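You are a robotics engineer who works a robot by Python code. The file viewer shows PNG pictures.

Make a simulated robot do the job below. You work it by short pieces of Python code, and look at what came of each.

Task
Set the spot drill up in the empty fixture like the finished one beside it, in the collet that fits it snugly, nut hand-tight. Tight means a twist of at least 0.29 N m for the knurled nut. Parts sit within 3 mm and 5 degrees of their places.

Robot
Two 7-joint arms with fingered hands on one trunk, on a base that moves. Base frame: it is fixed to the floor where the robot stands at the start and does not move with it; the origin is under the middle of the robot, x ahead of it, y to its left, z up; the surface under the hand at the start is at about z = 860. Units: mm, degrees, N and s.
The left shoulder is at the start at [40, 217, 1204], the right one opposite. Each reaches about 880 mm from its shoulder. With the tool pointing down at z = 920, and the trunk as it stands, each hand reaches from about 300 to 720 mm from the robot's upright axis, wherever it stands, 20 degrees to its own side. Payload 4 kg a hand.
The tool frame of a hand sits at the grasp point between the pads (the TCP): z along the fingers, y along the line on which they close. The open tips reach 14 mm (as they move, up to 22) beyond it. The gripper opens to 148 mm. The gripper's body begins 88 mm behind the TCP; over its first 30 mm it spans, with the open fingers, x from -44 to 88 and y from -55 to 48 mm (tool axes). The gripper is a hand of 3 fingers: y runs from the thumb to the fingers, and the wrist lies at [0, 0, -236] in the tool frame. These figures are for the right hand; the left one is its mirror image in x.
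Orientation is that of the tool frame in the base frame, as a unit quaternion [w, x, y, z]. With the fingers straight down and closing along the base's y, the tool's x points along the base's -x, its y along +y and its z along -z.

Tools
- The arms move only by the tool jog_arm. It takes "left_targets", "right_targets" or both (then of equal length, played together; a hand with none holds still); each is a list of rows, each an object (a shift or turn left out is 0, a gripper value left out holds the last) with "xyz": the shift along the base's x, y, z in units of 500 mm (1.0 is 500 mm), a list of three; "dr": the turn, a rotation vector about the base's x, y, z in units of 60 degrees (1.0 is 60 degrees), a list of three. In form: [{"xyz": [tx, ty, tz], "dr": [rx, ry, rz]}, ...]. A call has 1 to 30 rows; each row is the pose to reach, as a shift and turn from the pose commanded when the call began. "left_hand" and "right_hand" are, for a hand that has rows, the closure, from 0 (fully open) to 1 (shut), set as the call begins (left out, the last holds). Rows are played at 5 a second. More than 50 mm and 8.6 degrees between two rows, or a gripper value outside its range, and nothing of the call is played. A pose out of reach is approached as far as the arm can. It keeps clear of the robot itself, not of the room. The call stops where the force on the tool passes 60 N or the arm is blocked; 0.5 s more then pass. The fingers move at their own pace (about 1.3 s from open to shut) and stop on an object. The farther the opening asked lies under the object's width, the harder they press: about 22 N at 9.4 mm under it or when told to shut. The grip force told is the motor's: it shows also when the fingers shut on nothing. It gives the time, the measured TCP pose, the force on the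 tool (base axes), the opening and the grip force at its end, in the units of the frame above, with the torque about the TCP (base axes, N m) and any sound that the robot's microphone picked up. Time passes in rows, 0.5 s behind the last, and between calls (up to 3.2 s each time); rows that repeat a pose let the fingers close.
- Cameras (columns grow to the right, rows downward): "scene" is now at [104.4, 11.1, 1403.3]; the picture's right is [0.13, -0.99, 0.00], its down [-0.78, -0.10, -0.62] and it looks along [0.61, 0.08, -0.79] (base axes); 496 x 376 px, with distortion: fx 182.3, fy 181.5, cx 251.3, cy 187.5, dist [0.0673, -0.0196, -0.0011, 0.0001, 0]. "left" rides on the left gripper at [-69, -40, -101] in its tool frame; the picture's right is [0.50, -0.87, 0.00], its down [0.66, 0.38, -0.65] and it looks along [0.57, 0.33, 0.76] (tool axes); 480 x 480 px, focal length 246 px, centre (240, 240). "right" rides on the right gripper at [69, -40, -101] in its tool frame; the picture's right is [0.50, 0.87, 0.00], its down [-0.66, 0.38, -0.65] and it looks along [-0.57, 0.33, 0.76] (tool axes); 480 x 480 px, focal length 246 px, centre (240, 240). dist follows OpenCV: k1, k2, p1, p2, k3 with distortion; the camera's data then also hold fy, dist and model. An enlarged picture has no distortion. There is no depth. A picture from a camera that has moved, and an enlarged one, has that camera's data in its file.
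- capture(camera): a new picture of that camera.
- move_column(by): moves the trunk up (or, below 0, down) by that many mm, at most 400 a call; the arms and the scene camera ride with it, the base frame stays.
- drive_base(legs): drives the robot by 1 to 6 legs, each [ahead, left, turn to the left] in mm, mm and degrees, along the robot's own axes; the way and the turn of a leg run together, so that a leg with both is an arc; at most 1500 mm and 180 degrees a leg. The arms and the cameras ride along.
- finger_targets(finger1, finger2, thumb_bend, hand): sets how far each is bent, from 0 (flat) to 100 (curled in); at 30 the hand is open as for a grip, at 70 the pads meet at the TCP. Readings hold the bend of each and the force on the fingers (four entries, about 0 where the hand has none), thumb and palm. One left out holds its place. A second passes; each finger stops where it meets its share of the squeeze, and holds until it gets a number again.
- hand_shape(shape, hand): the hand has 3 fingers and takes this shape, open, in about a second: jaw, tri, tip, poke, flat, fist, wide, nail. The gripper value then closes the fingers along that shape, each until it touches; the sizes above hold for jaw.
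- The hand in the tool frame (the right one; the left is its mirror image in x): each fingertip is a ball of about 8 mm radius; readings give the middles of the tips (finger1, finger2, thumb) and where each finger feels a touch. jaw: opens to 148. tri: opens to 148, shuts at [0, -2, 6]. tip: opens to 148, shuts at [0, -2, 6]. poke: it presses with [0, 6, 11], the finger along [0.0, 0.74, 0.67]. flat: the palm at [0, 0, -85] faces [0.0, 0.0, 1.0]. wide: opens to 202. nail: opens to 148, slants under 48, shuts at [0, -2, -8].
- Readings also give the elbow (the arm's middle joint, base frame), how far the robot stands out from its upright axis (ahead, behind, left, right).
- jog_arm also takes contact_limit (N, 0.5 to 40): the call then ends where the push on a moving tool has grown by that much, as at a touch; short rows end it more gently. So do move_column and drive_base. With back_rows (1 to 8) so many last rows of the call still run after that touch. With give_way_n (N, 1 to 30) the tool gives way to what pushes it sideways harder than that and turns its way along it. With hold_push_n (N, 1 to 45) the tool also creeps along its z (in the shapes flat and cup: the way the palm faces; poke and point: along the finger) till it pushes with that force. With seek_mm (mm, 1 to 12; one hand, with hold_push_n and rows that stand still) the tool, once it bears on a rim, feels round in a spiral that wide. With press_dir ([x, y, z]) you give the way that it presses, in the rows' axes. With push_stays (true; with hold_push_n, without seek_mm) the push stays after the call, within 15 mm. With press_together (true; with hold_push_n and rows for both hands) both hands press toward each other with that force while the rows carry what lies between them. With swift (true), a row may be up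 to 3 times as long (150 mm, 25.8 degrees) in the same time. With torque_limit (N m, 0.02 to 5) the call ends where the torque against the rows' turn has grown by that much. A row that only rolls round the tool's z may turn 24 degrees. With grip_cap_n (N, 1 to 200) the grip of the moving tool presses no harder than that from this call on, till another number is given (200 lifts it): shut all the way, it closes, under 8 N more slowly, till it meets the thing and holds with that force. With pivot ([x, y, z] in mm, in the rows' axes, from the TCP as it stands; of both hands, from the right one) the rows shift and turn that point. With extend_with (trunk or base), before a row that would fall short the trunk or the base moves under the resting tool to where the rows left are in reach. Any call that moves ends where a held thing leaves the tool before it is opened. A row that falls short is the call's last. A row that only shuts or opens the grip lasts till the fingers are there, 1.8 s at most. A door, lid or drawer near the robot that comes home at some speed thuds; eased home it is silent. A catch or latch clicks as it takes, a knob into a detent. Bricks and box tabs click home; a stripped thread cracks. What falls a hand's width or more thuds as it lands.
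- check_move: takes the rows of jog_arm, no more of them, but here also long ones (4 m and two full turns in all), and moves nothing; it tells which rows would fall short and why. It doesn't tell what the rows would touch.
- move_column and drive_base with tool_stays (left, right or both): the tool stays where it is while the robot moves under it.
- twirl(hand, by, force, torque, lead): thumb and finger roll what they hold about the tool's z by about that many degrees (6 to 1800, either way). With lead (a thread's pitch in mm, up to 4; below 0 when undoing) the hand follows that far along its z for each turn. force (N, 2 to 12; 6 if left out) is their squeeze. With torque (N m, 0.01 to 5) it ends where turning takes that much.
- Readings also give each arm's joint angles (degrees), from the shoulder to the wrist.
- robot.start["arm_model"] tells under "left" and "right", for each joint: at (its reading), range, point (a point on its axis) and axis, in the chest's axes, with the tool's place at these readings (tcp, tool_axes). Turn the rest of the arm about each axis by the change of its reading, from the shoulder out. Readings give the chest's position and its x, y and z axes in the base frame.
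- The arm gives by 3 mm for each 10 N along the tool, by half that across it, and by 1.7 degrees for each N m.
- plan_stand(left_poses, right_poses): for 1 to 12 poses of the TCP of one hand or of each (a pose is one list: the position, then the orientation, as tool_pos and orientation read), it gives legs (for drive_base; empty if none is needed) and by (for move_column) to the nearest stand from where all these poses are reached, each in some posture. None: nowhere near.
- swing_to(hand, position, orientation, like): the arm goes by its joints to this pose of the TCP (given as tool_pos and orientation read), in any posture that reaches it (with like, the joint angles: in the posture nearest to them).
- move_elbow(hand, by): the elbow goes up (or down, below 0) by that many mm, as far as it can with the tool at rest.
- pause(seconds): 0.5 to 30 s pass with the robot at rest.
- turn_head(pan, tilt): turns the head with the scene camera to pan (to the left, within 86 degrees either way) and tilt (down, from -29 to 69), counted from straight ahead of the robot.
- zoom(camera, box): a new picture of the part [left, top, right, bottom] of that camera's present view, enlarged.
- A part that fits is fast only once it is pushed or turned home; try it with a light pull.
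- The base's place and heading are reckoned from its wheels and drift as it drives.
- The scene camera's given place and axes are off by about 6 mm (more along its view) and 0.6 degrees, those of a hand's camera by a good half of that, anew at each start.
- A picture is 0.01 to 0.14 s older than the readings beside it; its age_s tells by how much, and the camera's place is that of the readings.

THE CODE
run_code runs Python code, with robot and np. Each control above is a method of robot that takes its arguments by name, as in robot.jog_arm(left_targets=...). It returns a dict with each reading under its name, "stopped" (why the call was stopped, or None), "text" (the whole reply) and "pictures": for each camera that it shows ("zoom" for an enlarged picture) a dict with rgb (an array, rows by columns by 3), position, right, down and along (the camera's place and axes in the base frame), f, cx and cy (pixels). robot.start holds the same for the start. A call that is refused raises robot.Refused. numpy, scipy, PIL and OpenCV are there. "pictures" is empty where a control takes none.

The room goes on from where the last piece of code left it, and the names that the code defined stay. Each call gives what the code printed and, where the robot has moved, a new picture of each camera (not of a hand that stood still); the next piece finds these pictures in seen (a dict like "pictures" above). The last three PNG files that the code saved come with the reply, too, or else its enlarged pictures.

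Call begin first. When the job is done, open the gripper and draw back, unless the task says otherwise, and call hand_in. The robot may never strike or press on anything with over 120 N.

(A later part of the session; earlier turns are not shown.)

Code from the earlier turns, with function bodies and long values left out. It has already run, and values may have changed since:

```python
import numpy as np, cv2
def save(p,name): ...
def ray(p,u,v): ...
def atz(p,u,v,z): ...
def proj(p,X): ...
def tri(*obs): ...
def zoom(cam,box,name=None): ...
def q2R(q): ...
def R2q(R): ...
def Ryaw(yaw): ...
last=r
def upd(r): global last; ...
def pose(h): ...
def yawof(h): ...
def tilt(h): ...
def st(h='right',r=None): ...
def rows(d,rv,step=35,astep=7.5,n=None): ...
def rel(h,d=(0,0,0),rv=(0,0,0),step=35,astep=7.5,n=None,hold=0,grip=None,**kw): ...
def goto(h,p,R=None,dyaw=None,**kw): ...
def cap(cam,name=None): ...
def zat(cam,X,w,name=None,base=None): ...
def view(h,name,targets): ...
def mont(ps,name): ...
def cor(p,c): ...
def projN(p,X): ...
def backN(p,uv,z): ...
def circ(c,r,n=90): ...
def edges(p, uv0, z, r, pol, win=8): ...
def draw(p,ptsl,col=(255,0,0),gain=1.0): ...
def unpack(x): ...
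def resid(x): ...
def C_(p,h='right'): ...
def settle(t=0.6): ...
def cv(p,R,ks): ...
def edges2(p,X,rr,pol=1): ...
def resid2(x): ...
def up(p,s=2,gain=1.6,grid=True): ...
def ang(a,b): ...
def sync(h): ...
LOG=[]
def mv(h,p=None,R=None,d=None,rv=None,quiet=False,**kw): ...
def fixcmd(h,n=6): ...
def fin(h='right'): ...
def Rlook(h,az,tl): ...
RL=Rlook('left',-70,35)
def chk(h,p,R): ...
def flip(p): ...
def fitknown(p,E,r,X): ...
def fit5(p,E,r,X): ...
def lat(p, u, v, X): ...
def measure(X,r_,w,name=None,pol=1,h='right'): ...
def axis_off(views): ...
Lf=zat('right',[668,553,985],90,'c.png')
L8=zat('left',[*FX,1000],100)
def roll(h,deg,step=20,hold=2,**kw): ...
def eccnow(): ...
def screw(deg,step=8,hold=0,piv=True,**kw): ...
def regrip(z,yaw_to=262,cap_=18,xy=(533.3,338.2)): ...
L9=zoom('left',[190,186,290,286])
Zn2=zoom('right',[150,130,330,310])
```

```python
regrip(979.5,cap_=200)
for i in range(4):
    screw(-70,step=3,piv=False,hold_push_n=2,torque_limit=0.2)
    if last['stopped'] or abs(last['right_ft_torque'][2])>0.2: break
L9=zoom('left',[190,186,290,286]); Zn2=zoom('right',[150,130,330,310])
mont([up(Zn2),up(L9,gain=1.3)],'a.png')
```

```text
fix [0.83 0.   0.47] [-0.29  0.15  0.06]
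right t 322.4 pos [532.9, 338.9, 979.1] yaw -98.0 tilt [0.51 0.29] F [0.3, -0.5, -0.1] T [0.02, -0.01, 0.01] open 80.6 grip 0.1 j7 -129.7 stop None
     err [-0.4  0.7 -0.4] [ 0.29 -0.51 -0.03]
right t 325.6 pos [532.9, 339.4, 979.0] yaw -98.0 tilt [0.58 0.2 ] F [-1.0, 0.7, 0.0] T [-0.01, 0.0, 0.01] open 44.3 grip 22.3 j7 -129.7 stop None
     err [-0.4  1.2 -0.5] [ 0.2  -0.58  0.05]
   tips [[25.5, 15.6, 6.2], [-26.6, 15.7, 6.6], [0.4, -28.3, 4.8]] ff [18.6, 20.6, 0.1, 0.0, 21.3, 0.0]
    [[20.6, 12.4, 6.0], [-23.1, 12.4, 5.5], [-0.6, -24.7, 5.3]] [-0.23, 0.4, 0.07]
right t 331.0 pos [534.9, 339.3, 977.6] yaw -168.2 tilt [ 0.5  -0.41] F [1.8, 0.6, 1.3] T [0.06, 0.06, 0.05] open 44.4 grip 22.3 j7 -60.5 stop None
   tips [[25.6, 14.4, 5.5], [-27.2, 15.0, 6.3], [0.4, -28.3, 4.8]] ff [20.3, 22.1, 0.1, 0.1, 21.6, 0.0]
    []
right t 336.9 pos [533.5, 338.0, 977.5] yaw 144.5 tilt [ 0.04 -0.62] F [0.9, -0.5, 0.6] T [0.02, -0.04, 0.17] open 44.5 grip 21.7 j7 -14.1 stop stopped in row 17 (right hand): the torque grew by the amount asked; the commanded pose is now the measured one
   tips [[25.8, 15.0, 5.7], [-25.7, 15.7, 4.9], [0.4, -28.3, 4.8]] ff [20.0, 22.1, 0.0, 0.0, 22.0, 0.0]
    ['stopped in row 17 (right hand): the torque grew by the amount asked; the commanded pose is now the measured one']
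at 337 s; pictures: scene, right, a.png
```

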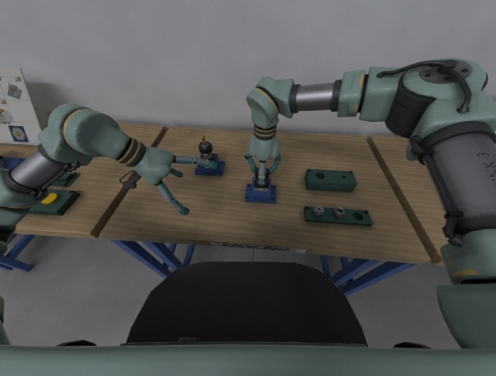

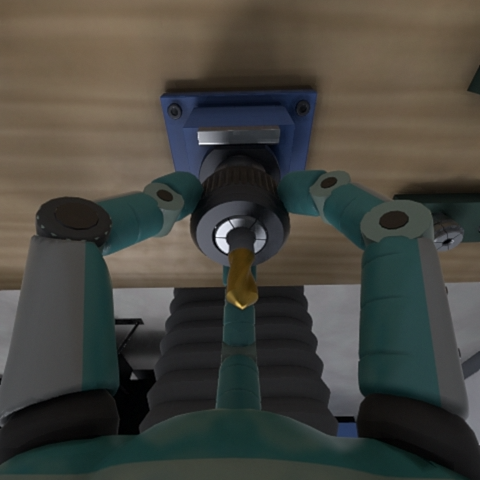

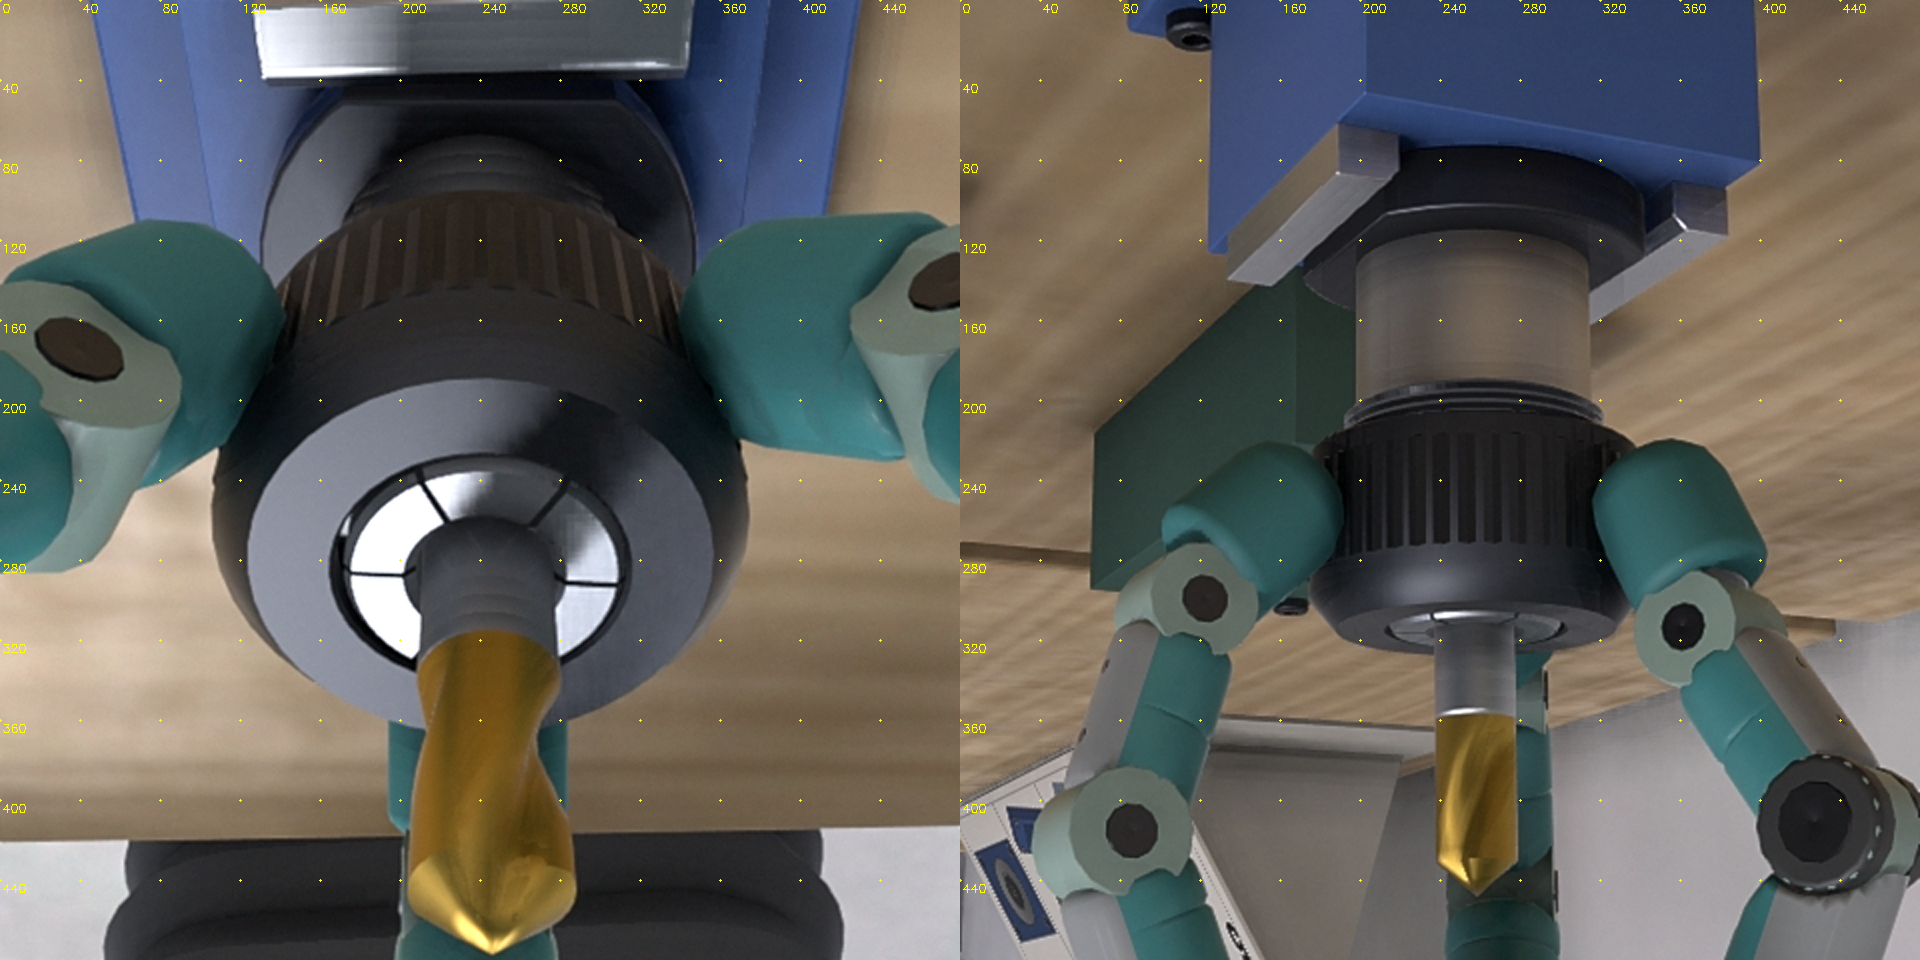

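```python
for i in range(20):
    r=rel('right',rv=[0,0,-3],n=2,hold=2)
    print(i,'yaw %.1f'%yawof('right'),'T',r['right_ft_torque'],'F',r['right_force'],r['right_fingertips'],r['stopped'],[l for l in r['text'].split('\n') if 'sound' in l or 'heard' in l or 'crack' in l])
    if r['right_ft_torque'][2]>0.44 or r['stopped']: break
ts=[settle(0.5)['right_ft_torque'][2] for i in range(4)]; print(ts)
L10=zoom('left',[190,186,290,286]); Zn3=zoom('right',[150,130,330,310])
mont([up(Zn3),up(L10,gain=1.3)],'a.png')
```

```text
0 yaw 141.8 T [0.05, -0.04, 0.26] F [-1.3, -0.5, -0.2] [[25.8, 14.8, 4.9], [-25.7, 15.7, 4.9], [0.4, -28.3, 4.8]] None []
1 yaw 139.0 T [0.05, 0.0, 0.27] F [1.4, -0.8, -0.6] [[25.8, 14.8, 4.9], [-25.7, 15.7, 4.9], [0.4, -28.3, 4.8]] None []
2 yaw 136.1 T [0.03, -0.01, 0.34] F [1.9, -0.6, 0.5] [[25.8, 14.8, 4.9], [-25.7, 15.7, 4.9], [0.4, -28.3, 4.8]] None []
3 yaw 133.2 T [0.0, -0.01, 0.31] F [1.8, -0.5, 0.8] [[25.8, 14.8, 4.9], [-25.7, 15.7, 4.9], [0.4, -28.3, 4.8]] None []
4 yaw 129.9 T [0.06, -0.02, 0.39] F [2.7, -1.1, 0.9] [[26.8, 15.1, 5.5], [-25.7, 15.7, 4.9], [0.4, -28.3, 4.8]] None []
5 yaw 127.3 T [0.05, -0.04, 0.45] F [2.5, -0.3, 0.7] [[26.8, 15.1, 5.5], [-25.7, 15.7, 4.9], [0.4, -28.3, 4.8]] None []
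[0.38, 0.4, 0.42, 0.43]
at 345 s; pictures: scene, right, a.png
```

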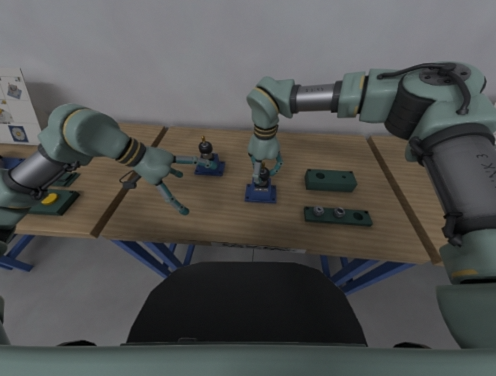

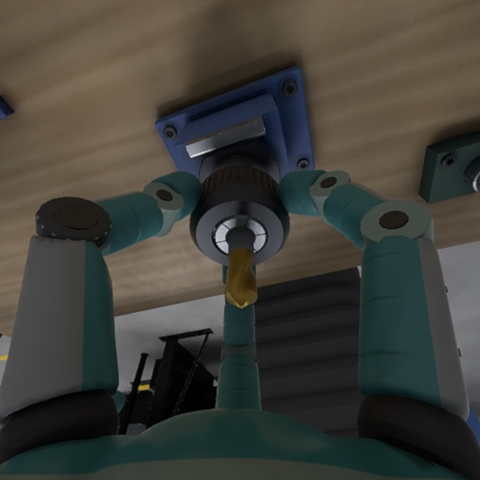

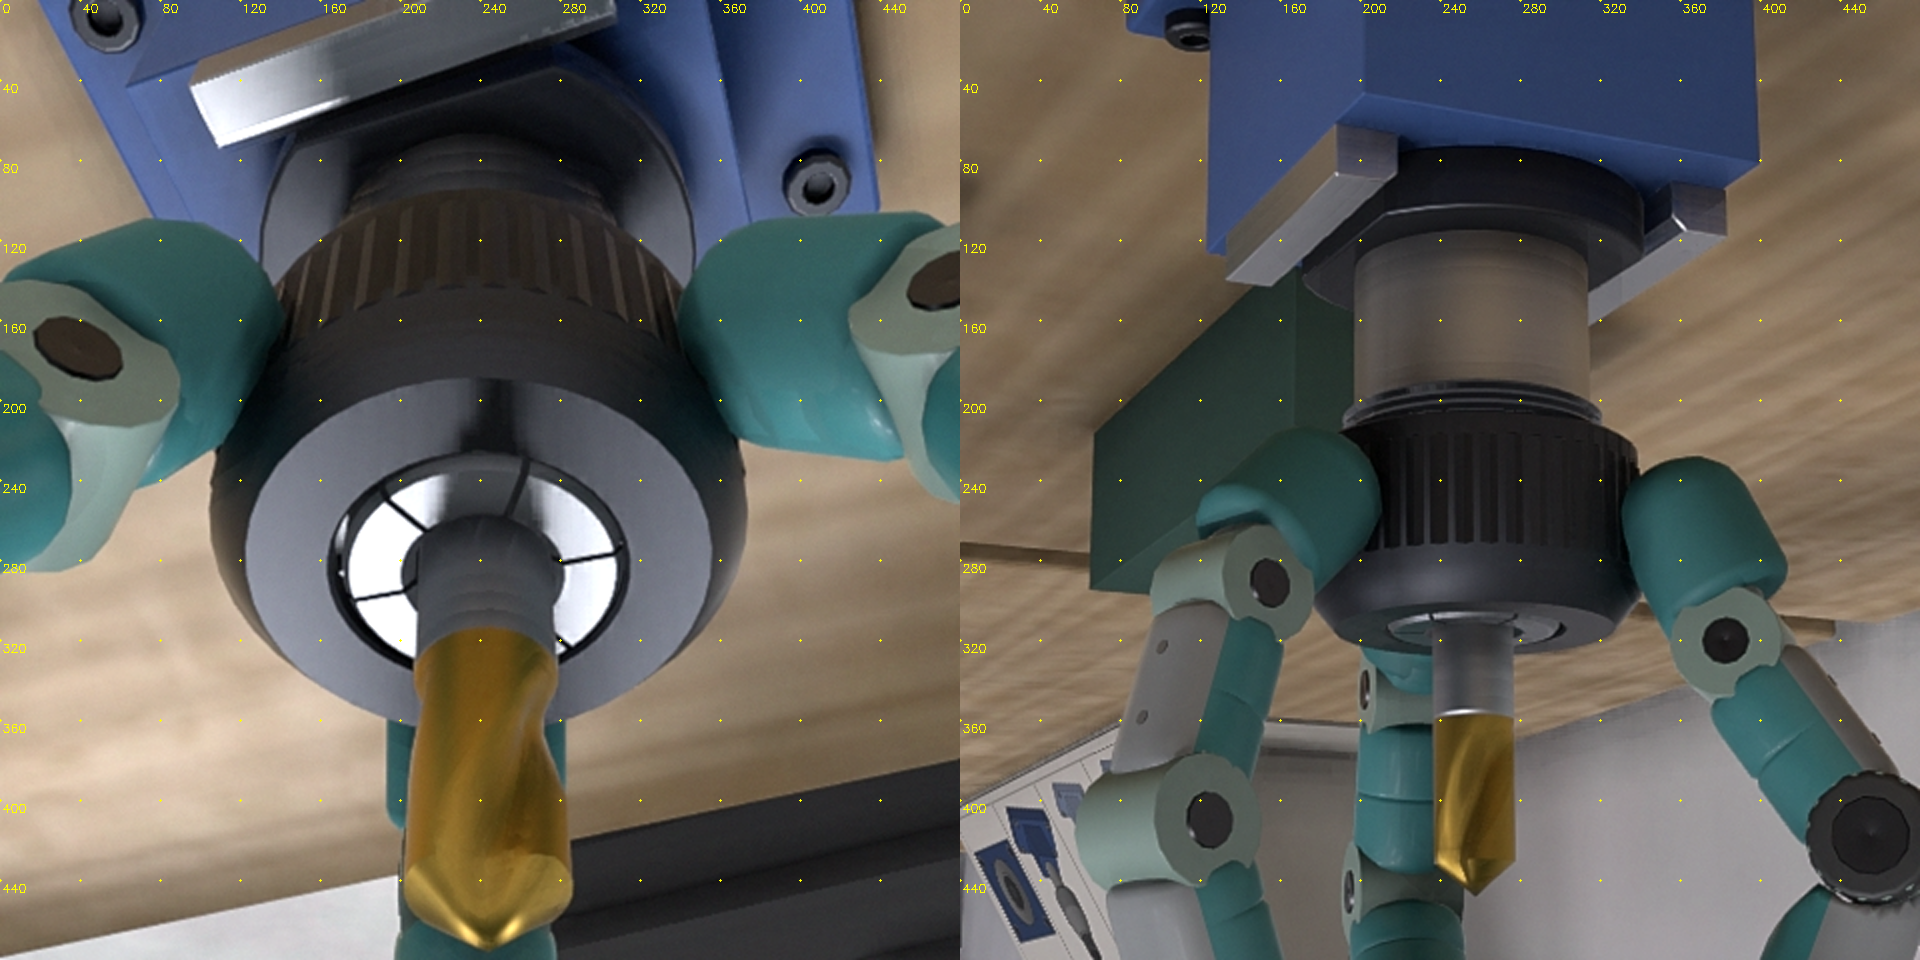

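```python
r=rel('right',rv=[0,0,-3.5],n=2,hold=2); st()
ts=[settle(0.5)['right_ft_torque'][2] for i in range(5)]; print(ts,np.mean(ts))
La=zoom('left',[205,205,285,285]); Za=zoom('right',[170,140,310,280])
sync('right')
mv('right',d=[0,0,0],grip=0.4,hold=6); settle(2.0); st()
Lb=zoom('left',[205,205,285,285]); Zb=zoom('right',[170,140,310,280])
mont([up(La,gain=1.8),up(Lb,gain=1.8)],'a.png'); mont([up(Za,gain=1.8),up(Zb,gain=1.8)],'b.png')
```

```text
right t 345.6 pos [533.6, 337.7, 977.5] yaw 123.7 tilt [-0.07 -0.61] F [0.1, -0.4, 1.7] T [0.02, -0.02, 0.46] open 44.4 grip 21.7 j7 6.0 stop None
[0.42, 0.47, 0.44, 0.44, 0.44] 0.442
right t 350.7 pos [533.8, 337.8, 977.2] yaw 122.9 tilt [-0.27 -0.5 ] F [-0.6, 1.0, -0.1] T [-0.02, 0.01, -0.01] open 87.6 grip 0.0 j7 6.7 stop None
     err [ 0.2  0.1 -0.3] [ 0.01  0.25 -0.82]
right t 352.7 pos [533.8, 337.8, 977.2] yaw 122.9 tilt [-0.27 -0.5 ] F [0.3, 0.0, -0.1] T [0.02, 0.01, 0.01] open 87.6 grip 0.0 j7 6.7 stop None
at 353 s; pictures: scene, right, a.png, b.png
```

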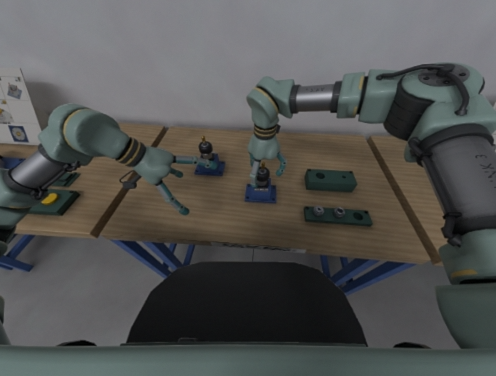

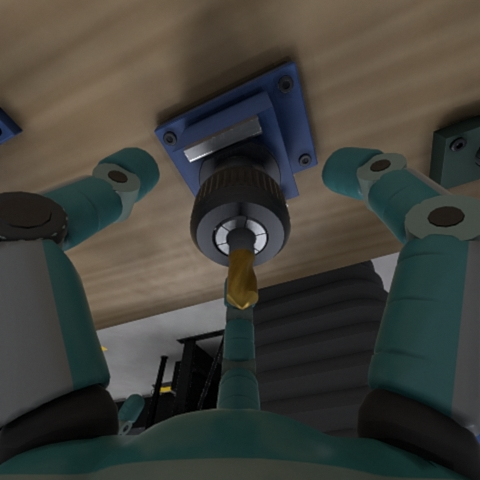

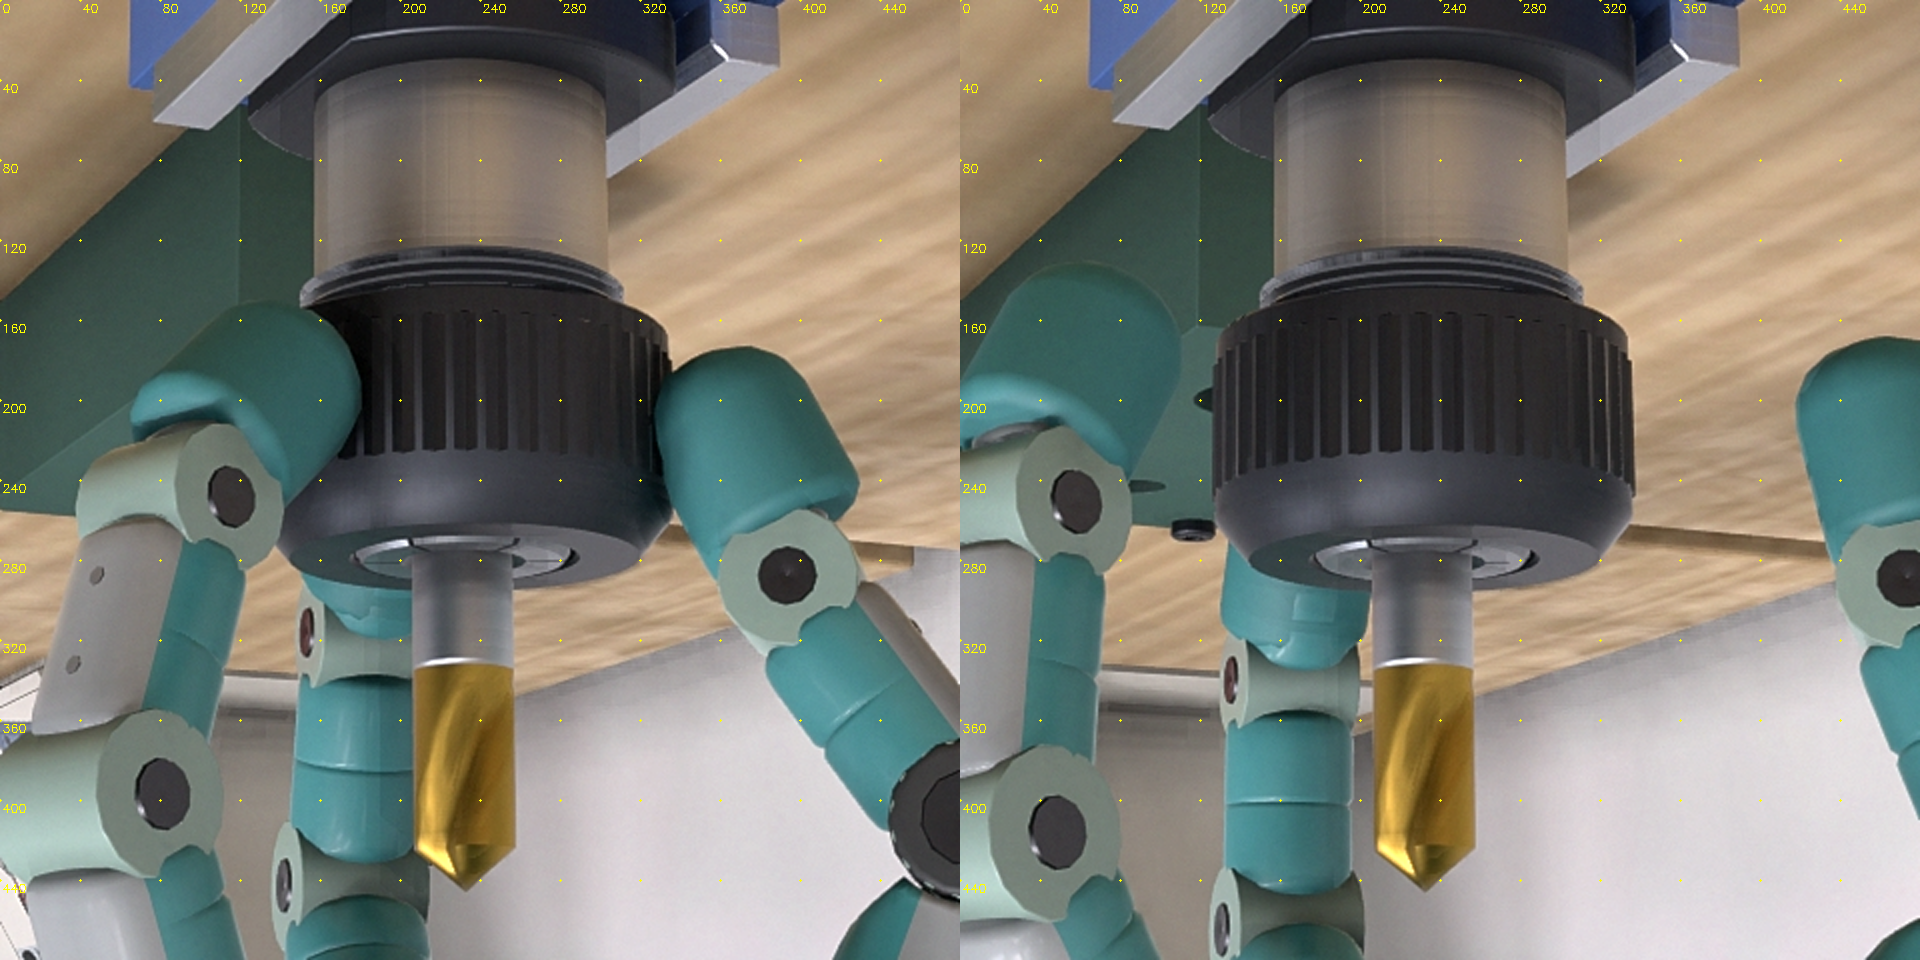

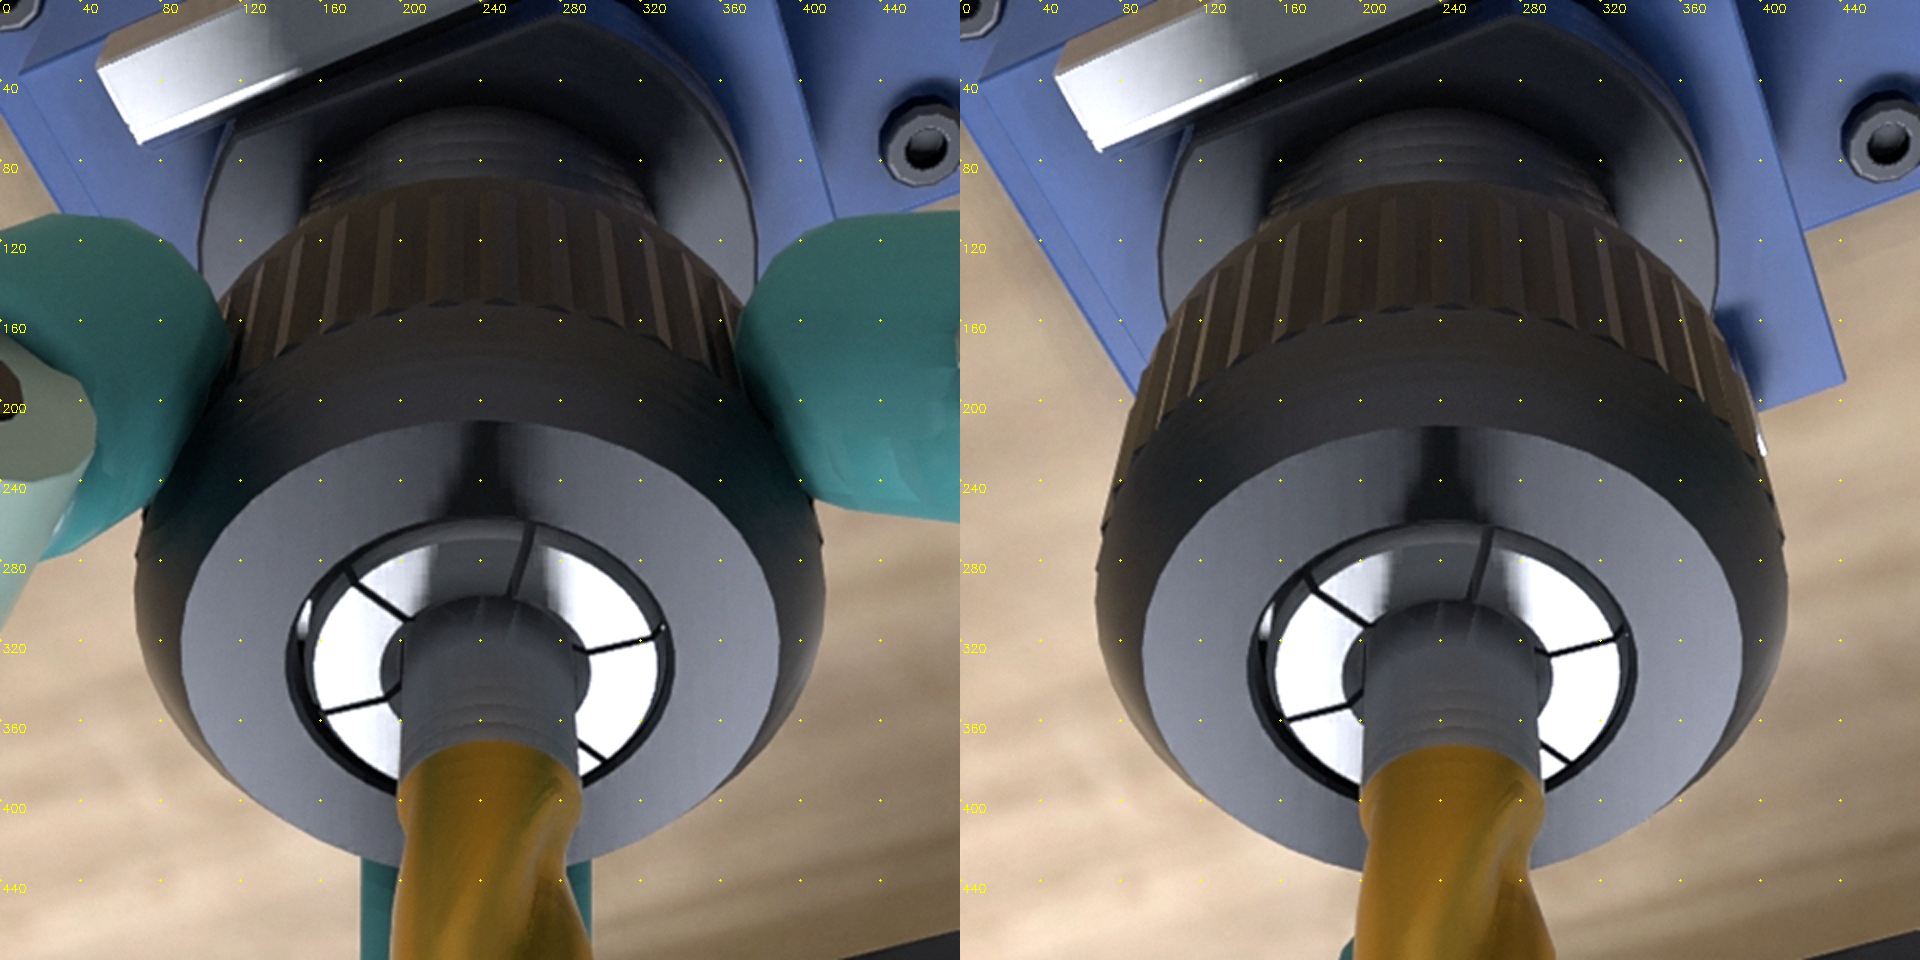

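```python
mv('right',d=[0,0,95],step=15,hold=1)
mv('right',[520,330,1075],Ryaw(-34),hold=3)
Za=zat('right',[532.6,340,950],110)
mv('right',[500,420,1090],Ryaw(-34),hold=3)
Pb=cap('right')
Zb=zat('right',[668,553,975],110,None,Pb)
mont([up(Za,gain=1.8),up(Zb,gain=1.8)],'a.png')
```

```text
right t 354.6 pos [532.7, 339.4, 1072.4] yaw 122.9 tilt [-0.17 -0.56] F [-0.2, 0.2, -0.2] T [0.02, -0.01, 0.01] open 87.6 grip 0.0 j7 -0.1 stop None
     err [-0.9  1.7 -0.1] [-0.05  0.15 -0.82]
right t 359.6 pos [519.0, 330.3, 1076.1] yaw -34.9 tilt [ 0.18 -0.18] F [-0.1, -0.8, 0.8] T [0.01, 0.0, -0.01] open 87.6 grip 0.0 j7 157.9 stop None
     err [-1.   0.3  1.1] [-0.18 -0.19 -0.91]
right t 361.2 pos [499.8, 421.7, 1090.1] yaw -34.9 tilt [ 0.07 -0.14] F [0.5, 0.7, 0.5] T [-0.01, 0.04, -0.01] open 87.7 grip 0.0 j7 162.9 stop None
     err [-0.2  1.7  0.1] [-0.14 -0.08 -0.91]
at 361 s; pictures: scene, right, a.png
```

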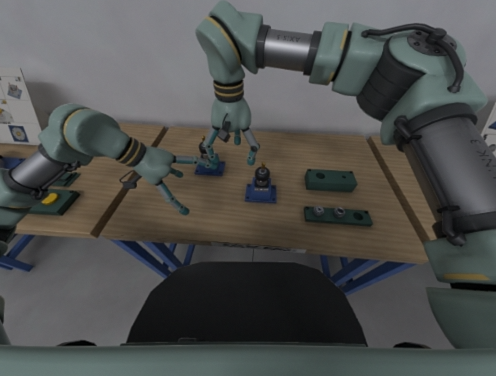

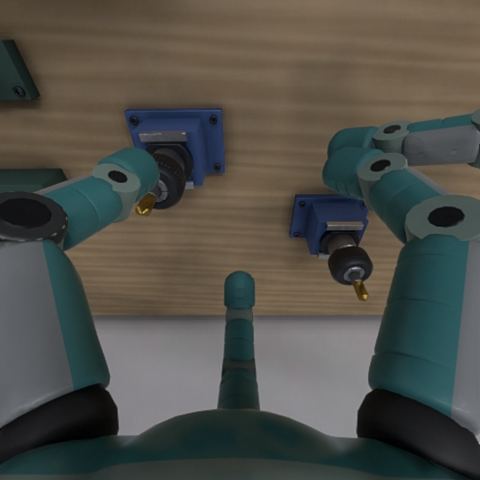

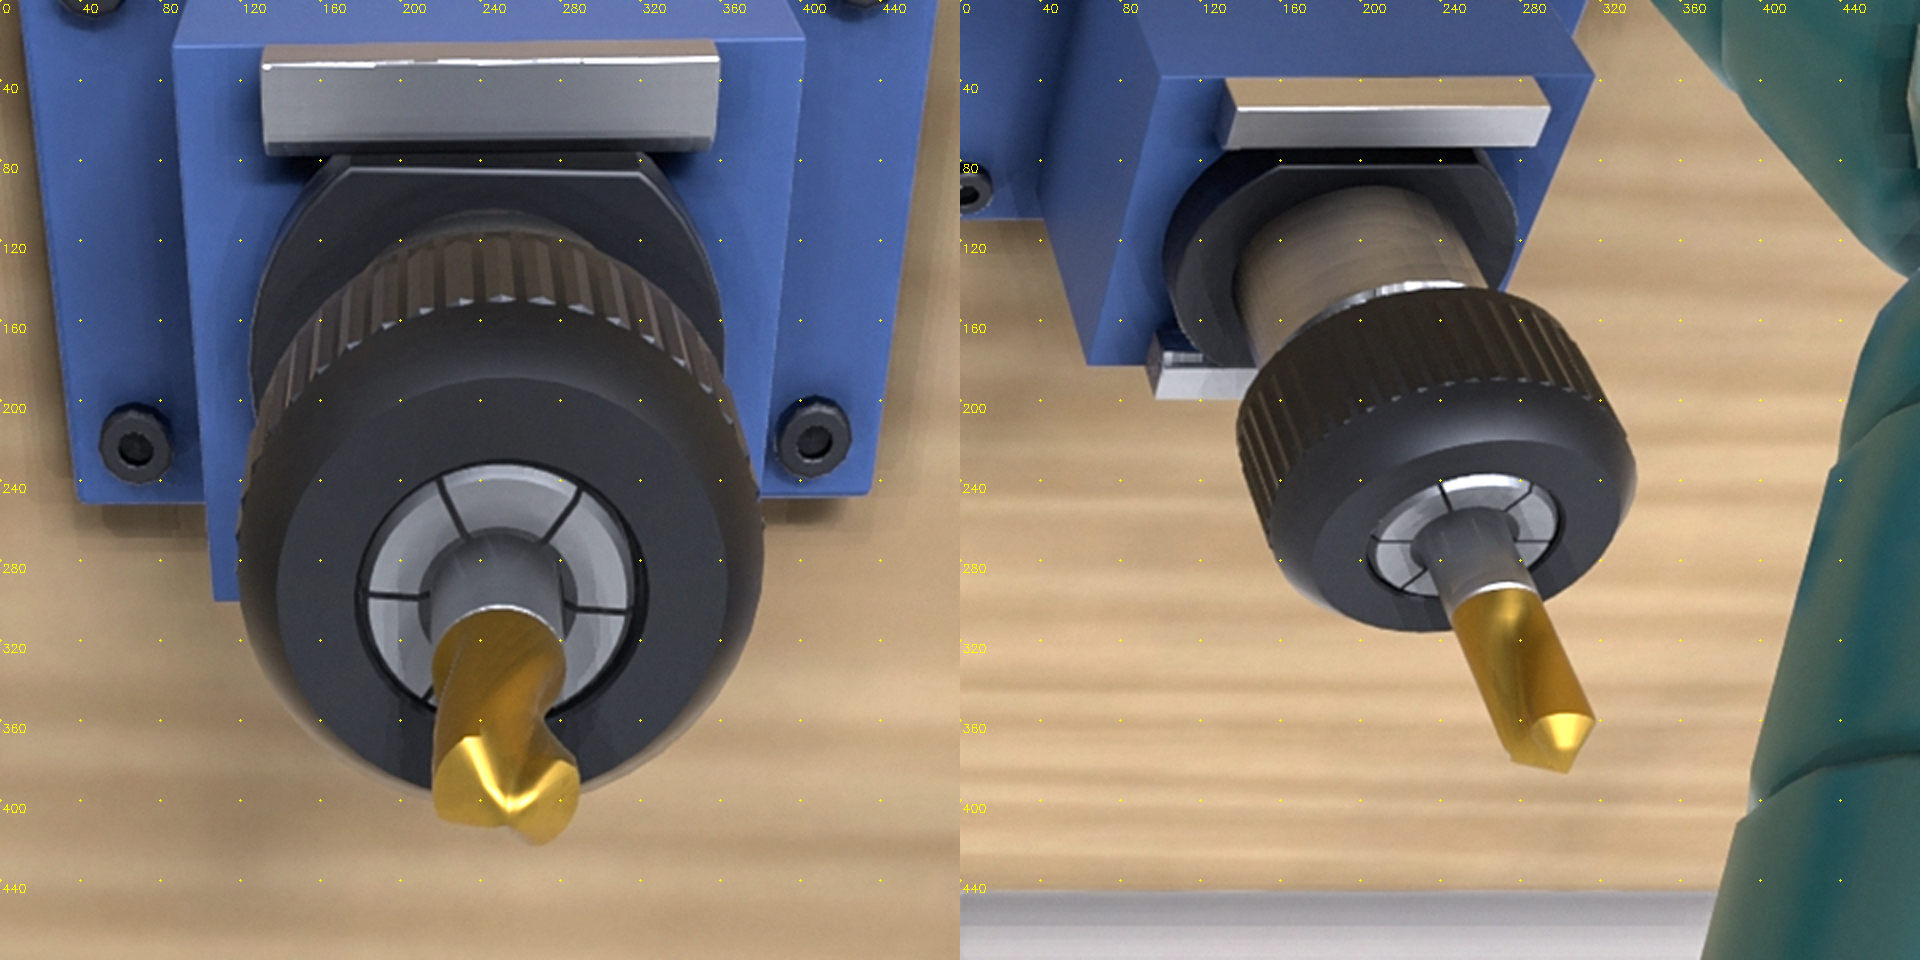

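```python
print(last['left_force'],last['left_finger forces'],last['right_finger forces'])
mv('right',[500,330,1120],Ryaw(-10),hold=0)
mv('right',[560,250,1110],Ryaw(50),grip=0.0,hold=3)
Pc=cap('right')
Zc=zat('right',[668,553,985],90,None,Pc); Zd=zat('right',[532.6,340,985],130,None,Pc)
mont([up(Zd,gain=1.6),up(Zc,gain=1.6)],'a.png')
```

```text
[1.6, -0.2, 0.3] [0.0, 0.0, 0.0, 0.1, 0.0, 0.1] [0.0, 0.0, 0.0, 0.0, 0.1, 0.1]
right t 362.6 pos [501.8, 330.4, 1120.4] yaw -10.7 tilt [-0.23  0.02] F [-0.2, -0.2, -1.0] T [0.02, 0.0, -0.02] open 87.7 grip 0.0 j7 133.4 stop None
     err [1.8 0.4 0.4] [ 0.02  0.23 -0.67]
right t 365.1 pos [560.0, 251.2, 1111.9] yaw 49.0 tilt [-0.37 -0.29] F [-0.1, 0.1, 0.4] T [-0.01, 0.01, 0.0] open 148.1 grip 0.0 j7 58.2 stop None
     err [0.  1.2 1.9] [-0.3   0.37 -0.97]
at 365 s; pictures: scene, right, a.png
```

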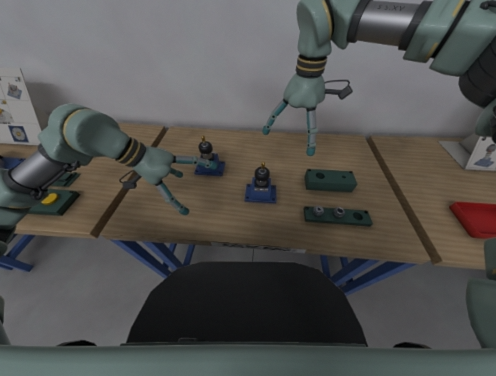

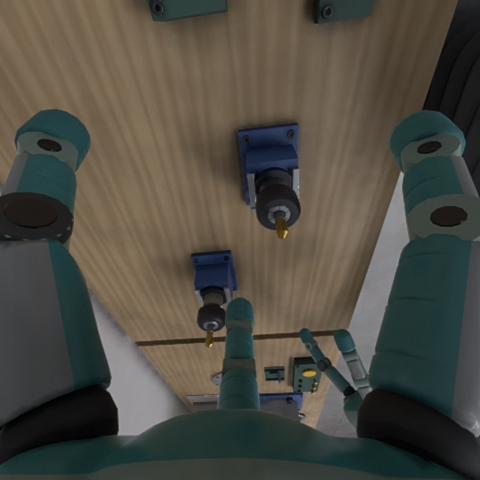

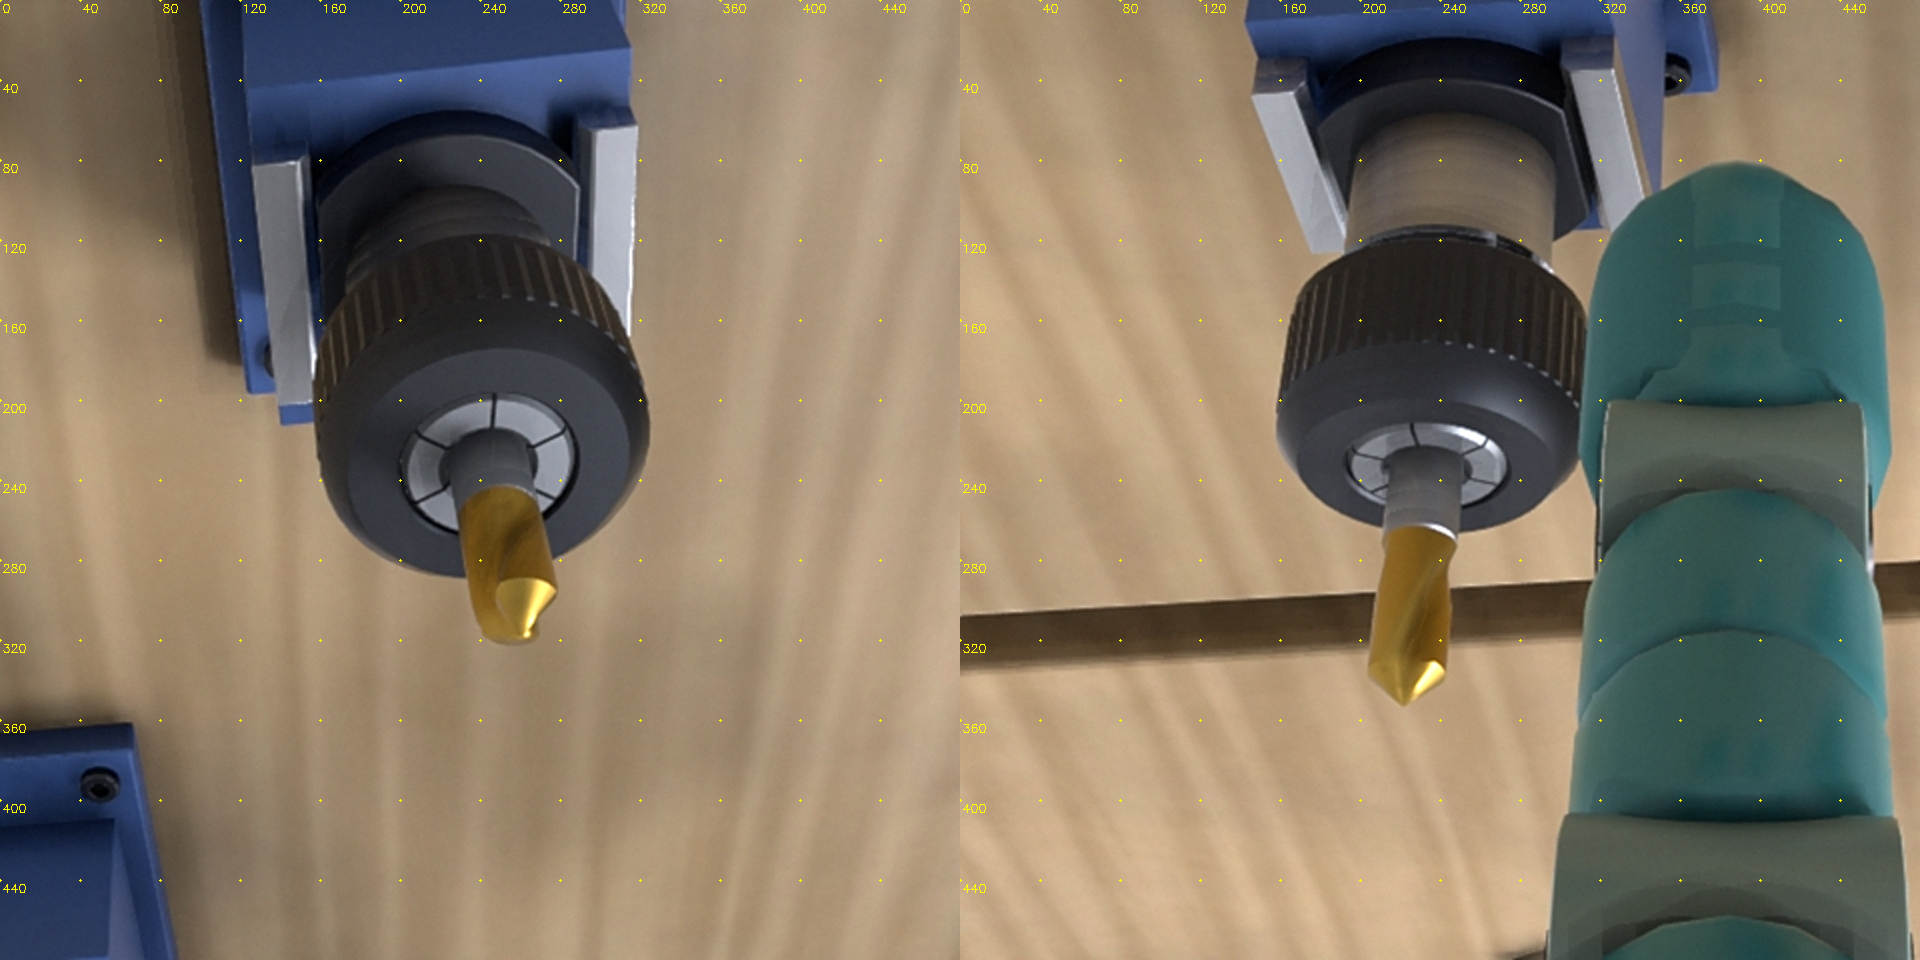

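```python
print('fin tip',tri((C_(Zb),302,385),(C_(Zc),222,352),(C_(Lf),169,418)))
print('fin collet',tri((C_(Zb),253.5,268),(C_(Zc),233.5,232),(C_(Lf),225,238)))
print('new tip',tri((C_(Za),254,404),(C_(Zd),261,316)), atz(L8,239,312,1027))
print('new collet',tri((C_(Za),250,300),(C_(Zd),245.5,231.5)))
a=backN(C_(Za),[[175,84.5],[319,86.5]],933); b=backN(C_(Za),[[132,33],[359,29]],933); print('flat vs jaw',ang(*a)-ang(*b))
mv('right',[470,100,1180],Ryaw(20),hold=1)
sync('left')
mv('left',[430,600,1100],Rlook('left',-70,15))
mv('left',[400,680,1180],Ryaw(140),hold=2)
Zs=zoom('scene',[180,120,400,240],'a.png')
Zs2=zoom('scene',[185,128,295,211],'b.png')
```

```text
fin tip (array([ 667.6,  549.3, 1030.3]), [0.5, 0.3, 0.7])
fin collet (array([668.2, 550.5, 990.7]), [0.4, 0.7, 1.0])
new tip (array([ 531.9,  339.6, 1027.3]), [0.3, 0.3]) [ 507.11700531  404.35638265 1027.        ]
new collet (array([531.9, 339.6, 988.8]), [0.4, 0.4])
flat vs jaw -1.6464474519843435
right t 367.8 pos [471.1, 102.4, 1178.7] yaw 19.1 tilt [-0.09 -0.13] F [-0.5, 0.6, 0.5] T [-0.03, 0.02, 0.0] open 148.1 grip 0.0 j7 77.9 stop None
     err [ 1.1  2.4 -1.3] [-0.13  0.09 -0.89]
left t 369.0 pos [430.6, 600.8, 1100.6] yaw 140.7 tilt [  4.94 -13.65] F [0.0, -0.6, -0.3] T [-0.01, 0.02, -0.02] open 148.0 grip 0.1 j7 72.0 stop None
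     err [0.6 0.8 0.6] [ 0.3   0.12 -0.09]
left t 370.6 pos [400.0, 680.8, 1177.6] yaw 140.0 tilt [-0.11  0.04] F [-0.4, 0.6, -0.1] T [0.03, 0.02, 0.04] open 148.0 grip 0.1 j7 51.1 stop None
     err [ 0.   0.8 -2.4] [0.04 0.11 0.01]
at 371 s; pictures: scene, right, left, a.png, b.png
```

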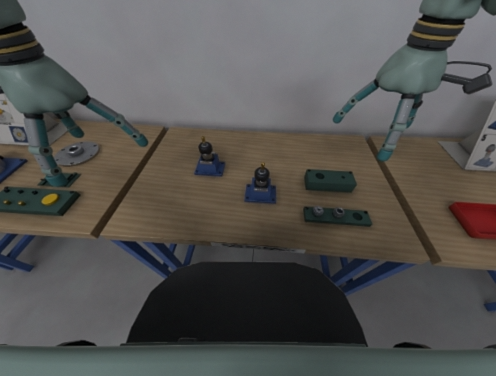

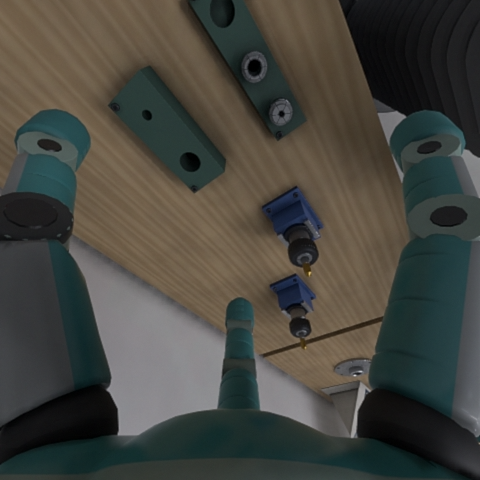

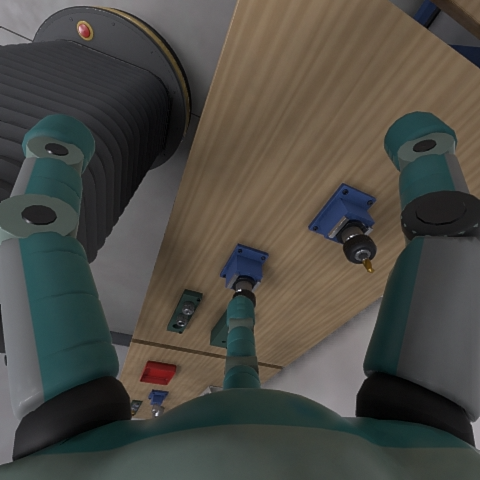

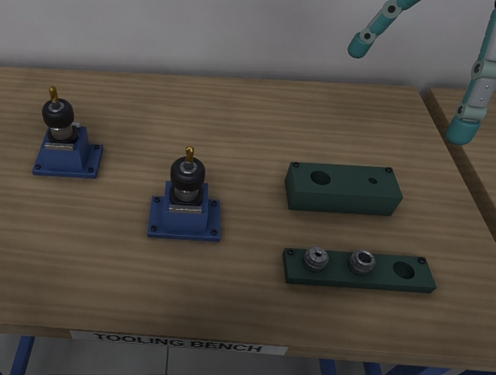

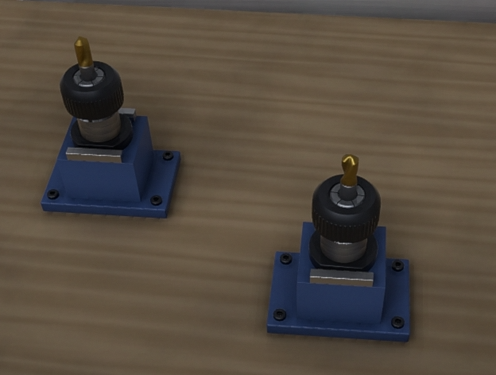

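```python
tg=np.array([452+135.8,545.5+210.6,1017])
print(chk('left',tg,RL))
mv('left',[tg[0],tg[1],1130],Rlook('left',-70,15),contact_limit=None) if False else mv('left',[tg[0],tg[1],1130],Rlook('left',-70,15))
mv('left',tg,RL,step=20,hold=3)
Lfin=zoom('left',[190,186,290,286])
mont([up(L10,gain=1.5),up(Lfin,gain=1.5)],'a.png')
```

```text
every row is in reach
left fingertips at the last pose, as now bent (base frame): [[511.0, 761.0, 988.0], [612.0, 690.0, 1059.0], [644.0, 809.0, 988.0]]
left t 373.0 pos [589.8, 756.3, 1130.6] yaw 140.9 tilt [  5.06 -13.69] F [-0.1, 0.3, -0.1] T [0.01, 0.0, -0.03] open 148.0 grip 0.1 j7 23.3 stop None
     err [2.  0.2 0.6] [0.25 0.02 0.03]
left t 374.9 pos [588.4, 756.3, 1016.4] yaw 145.2 tilt [ 10.95 -30.97] F [0.1, 0.7, 0.0] T [-0.02, 0.02, -0.01] open 148.0 grip 0.1 j7 25.9 stop None
     err [ 0.6  0.2 -0.6] [-0.09  0.3  -0.08]
at 375 s; pictures: scene, left, a.png
```

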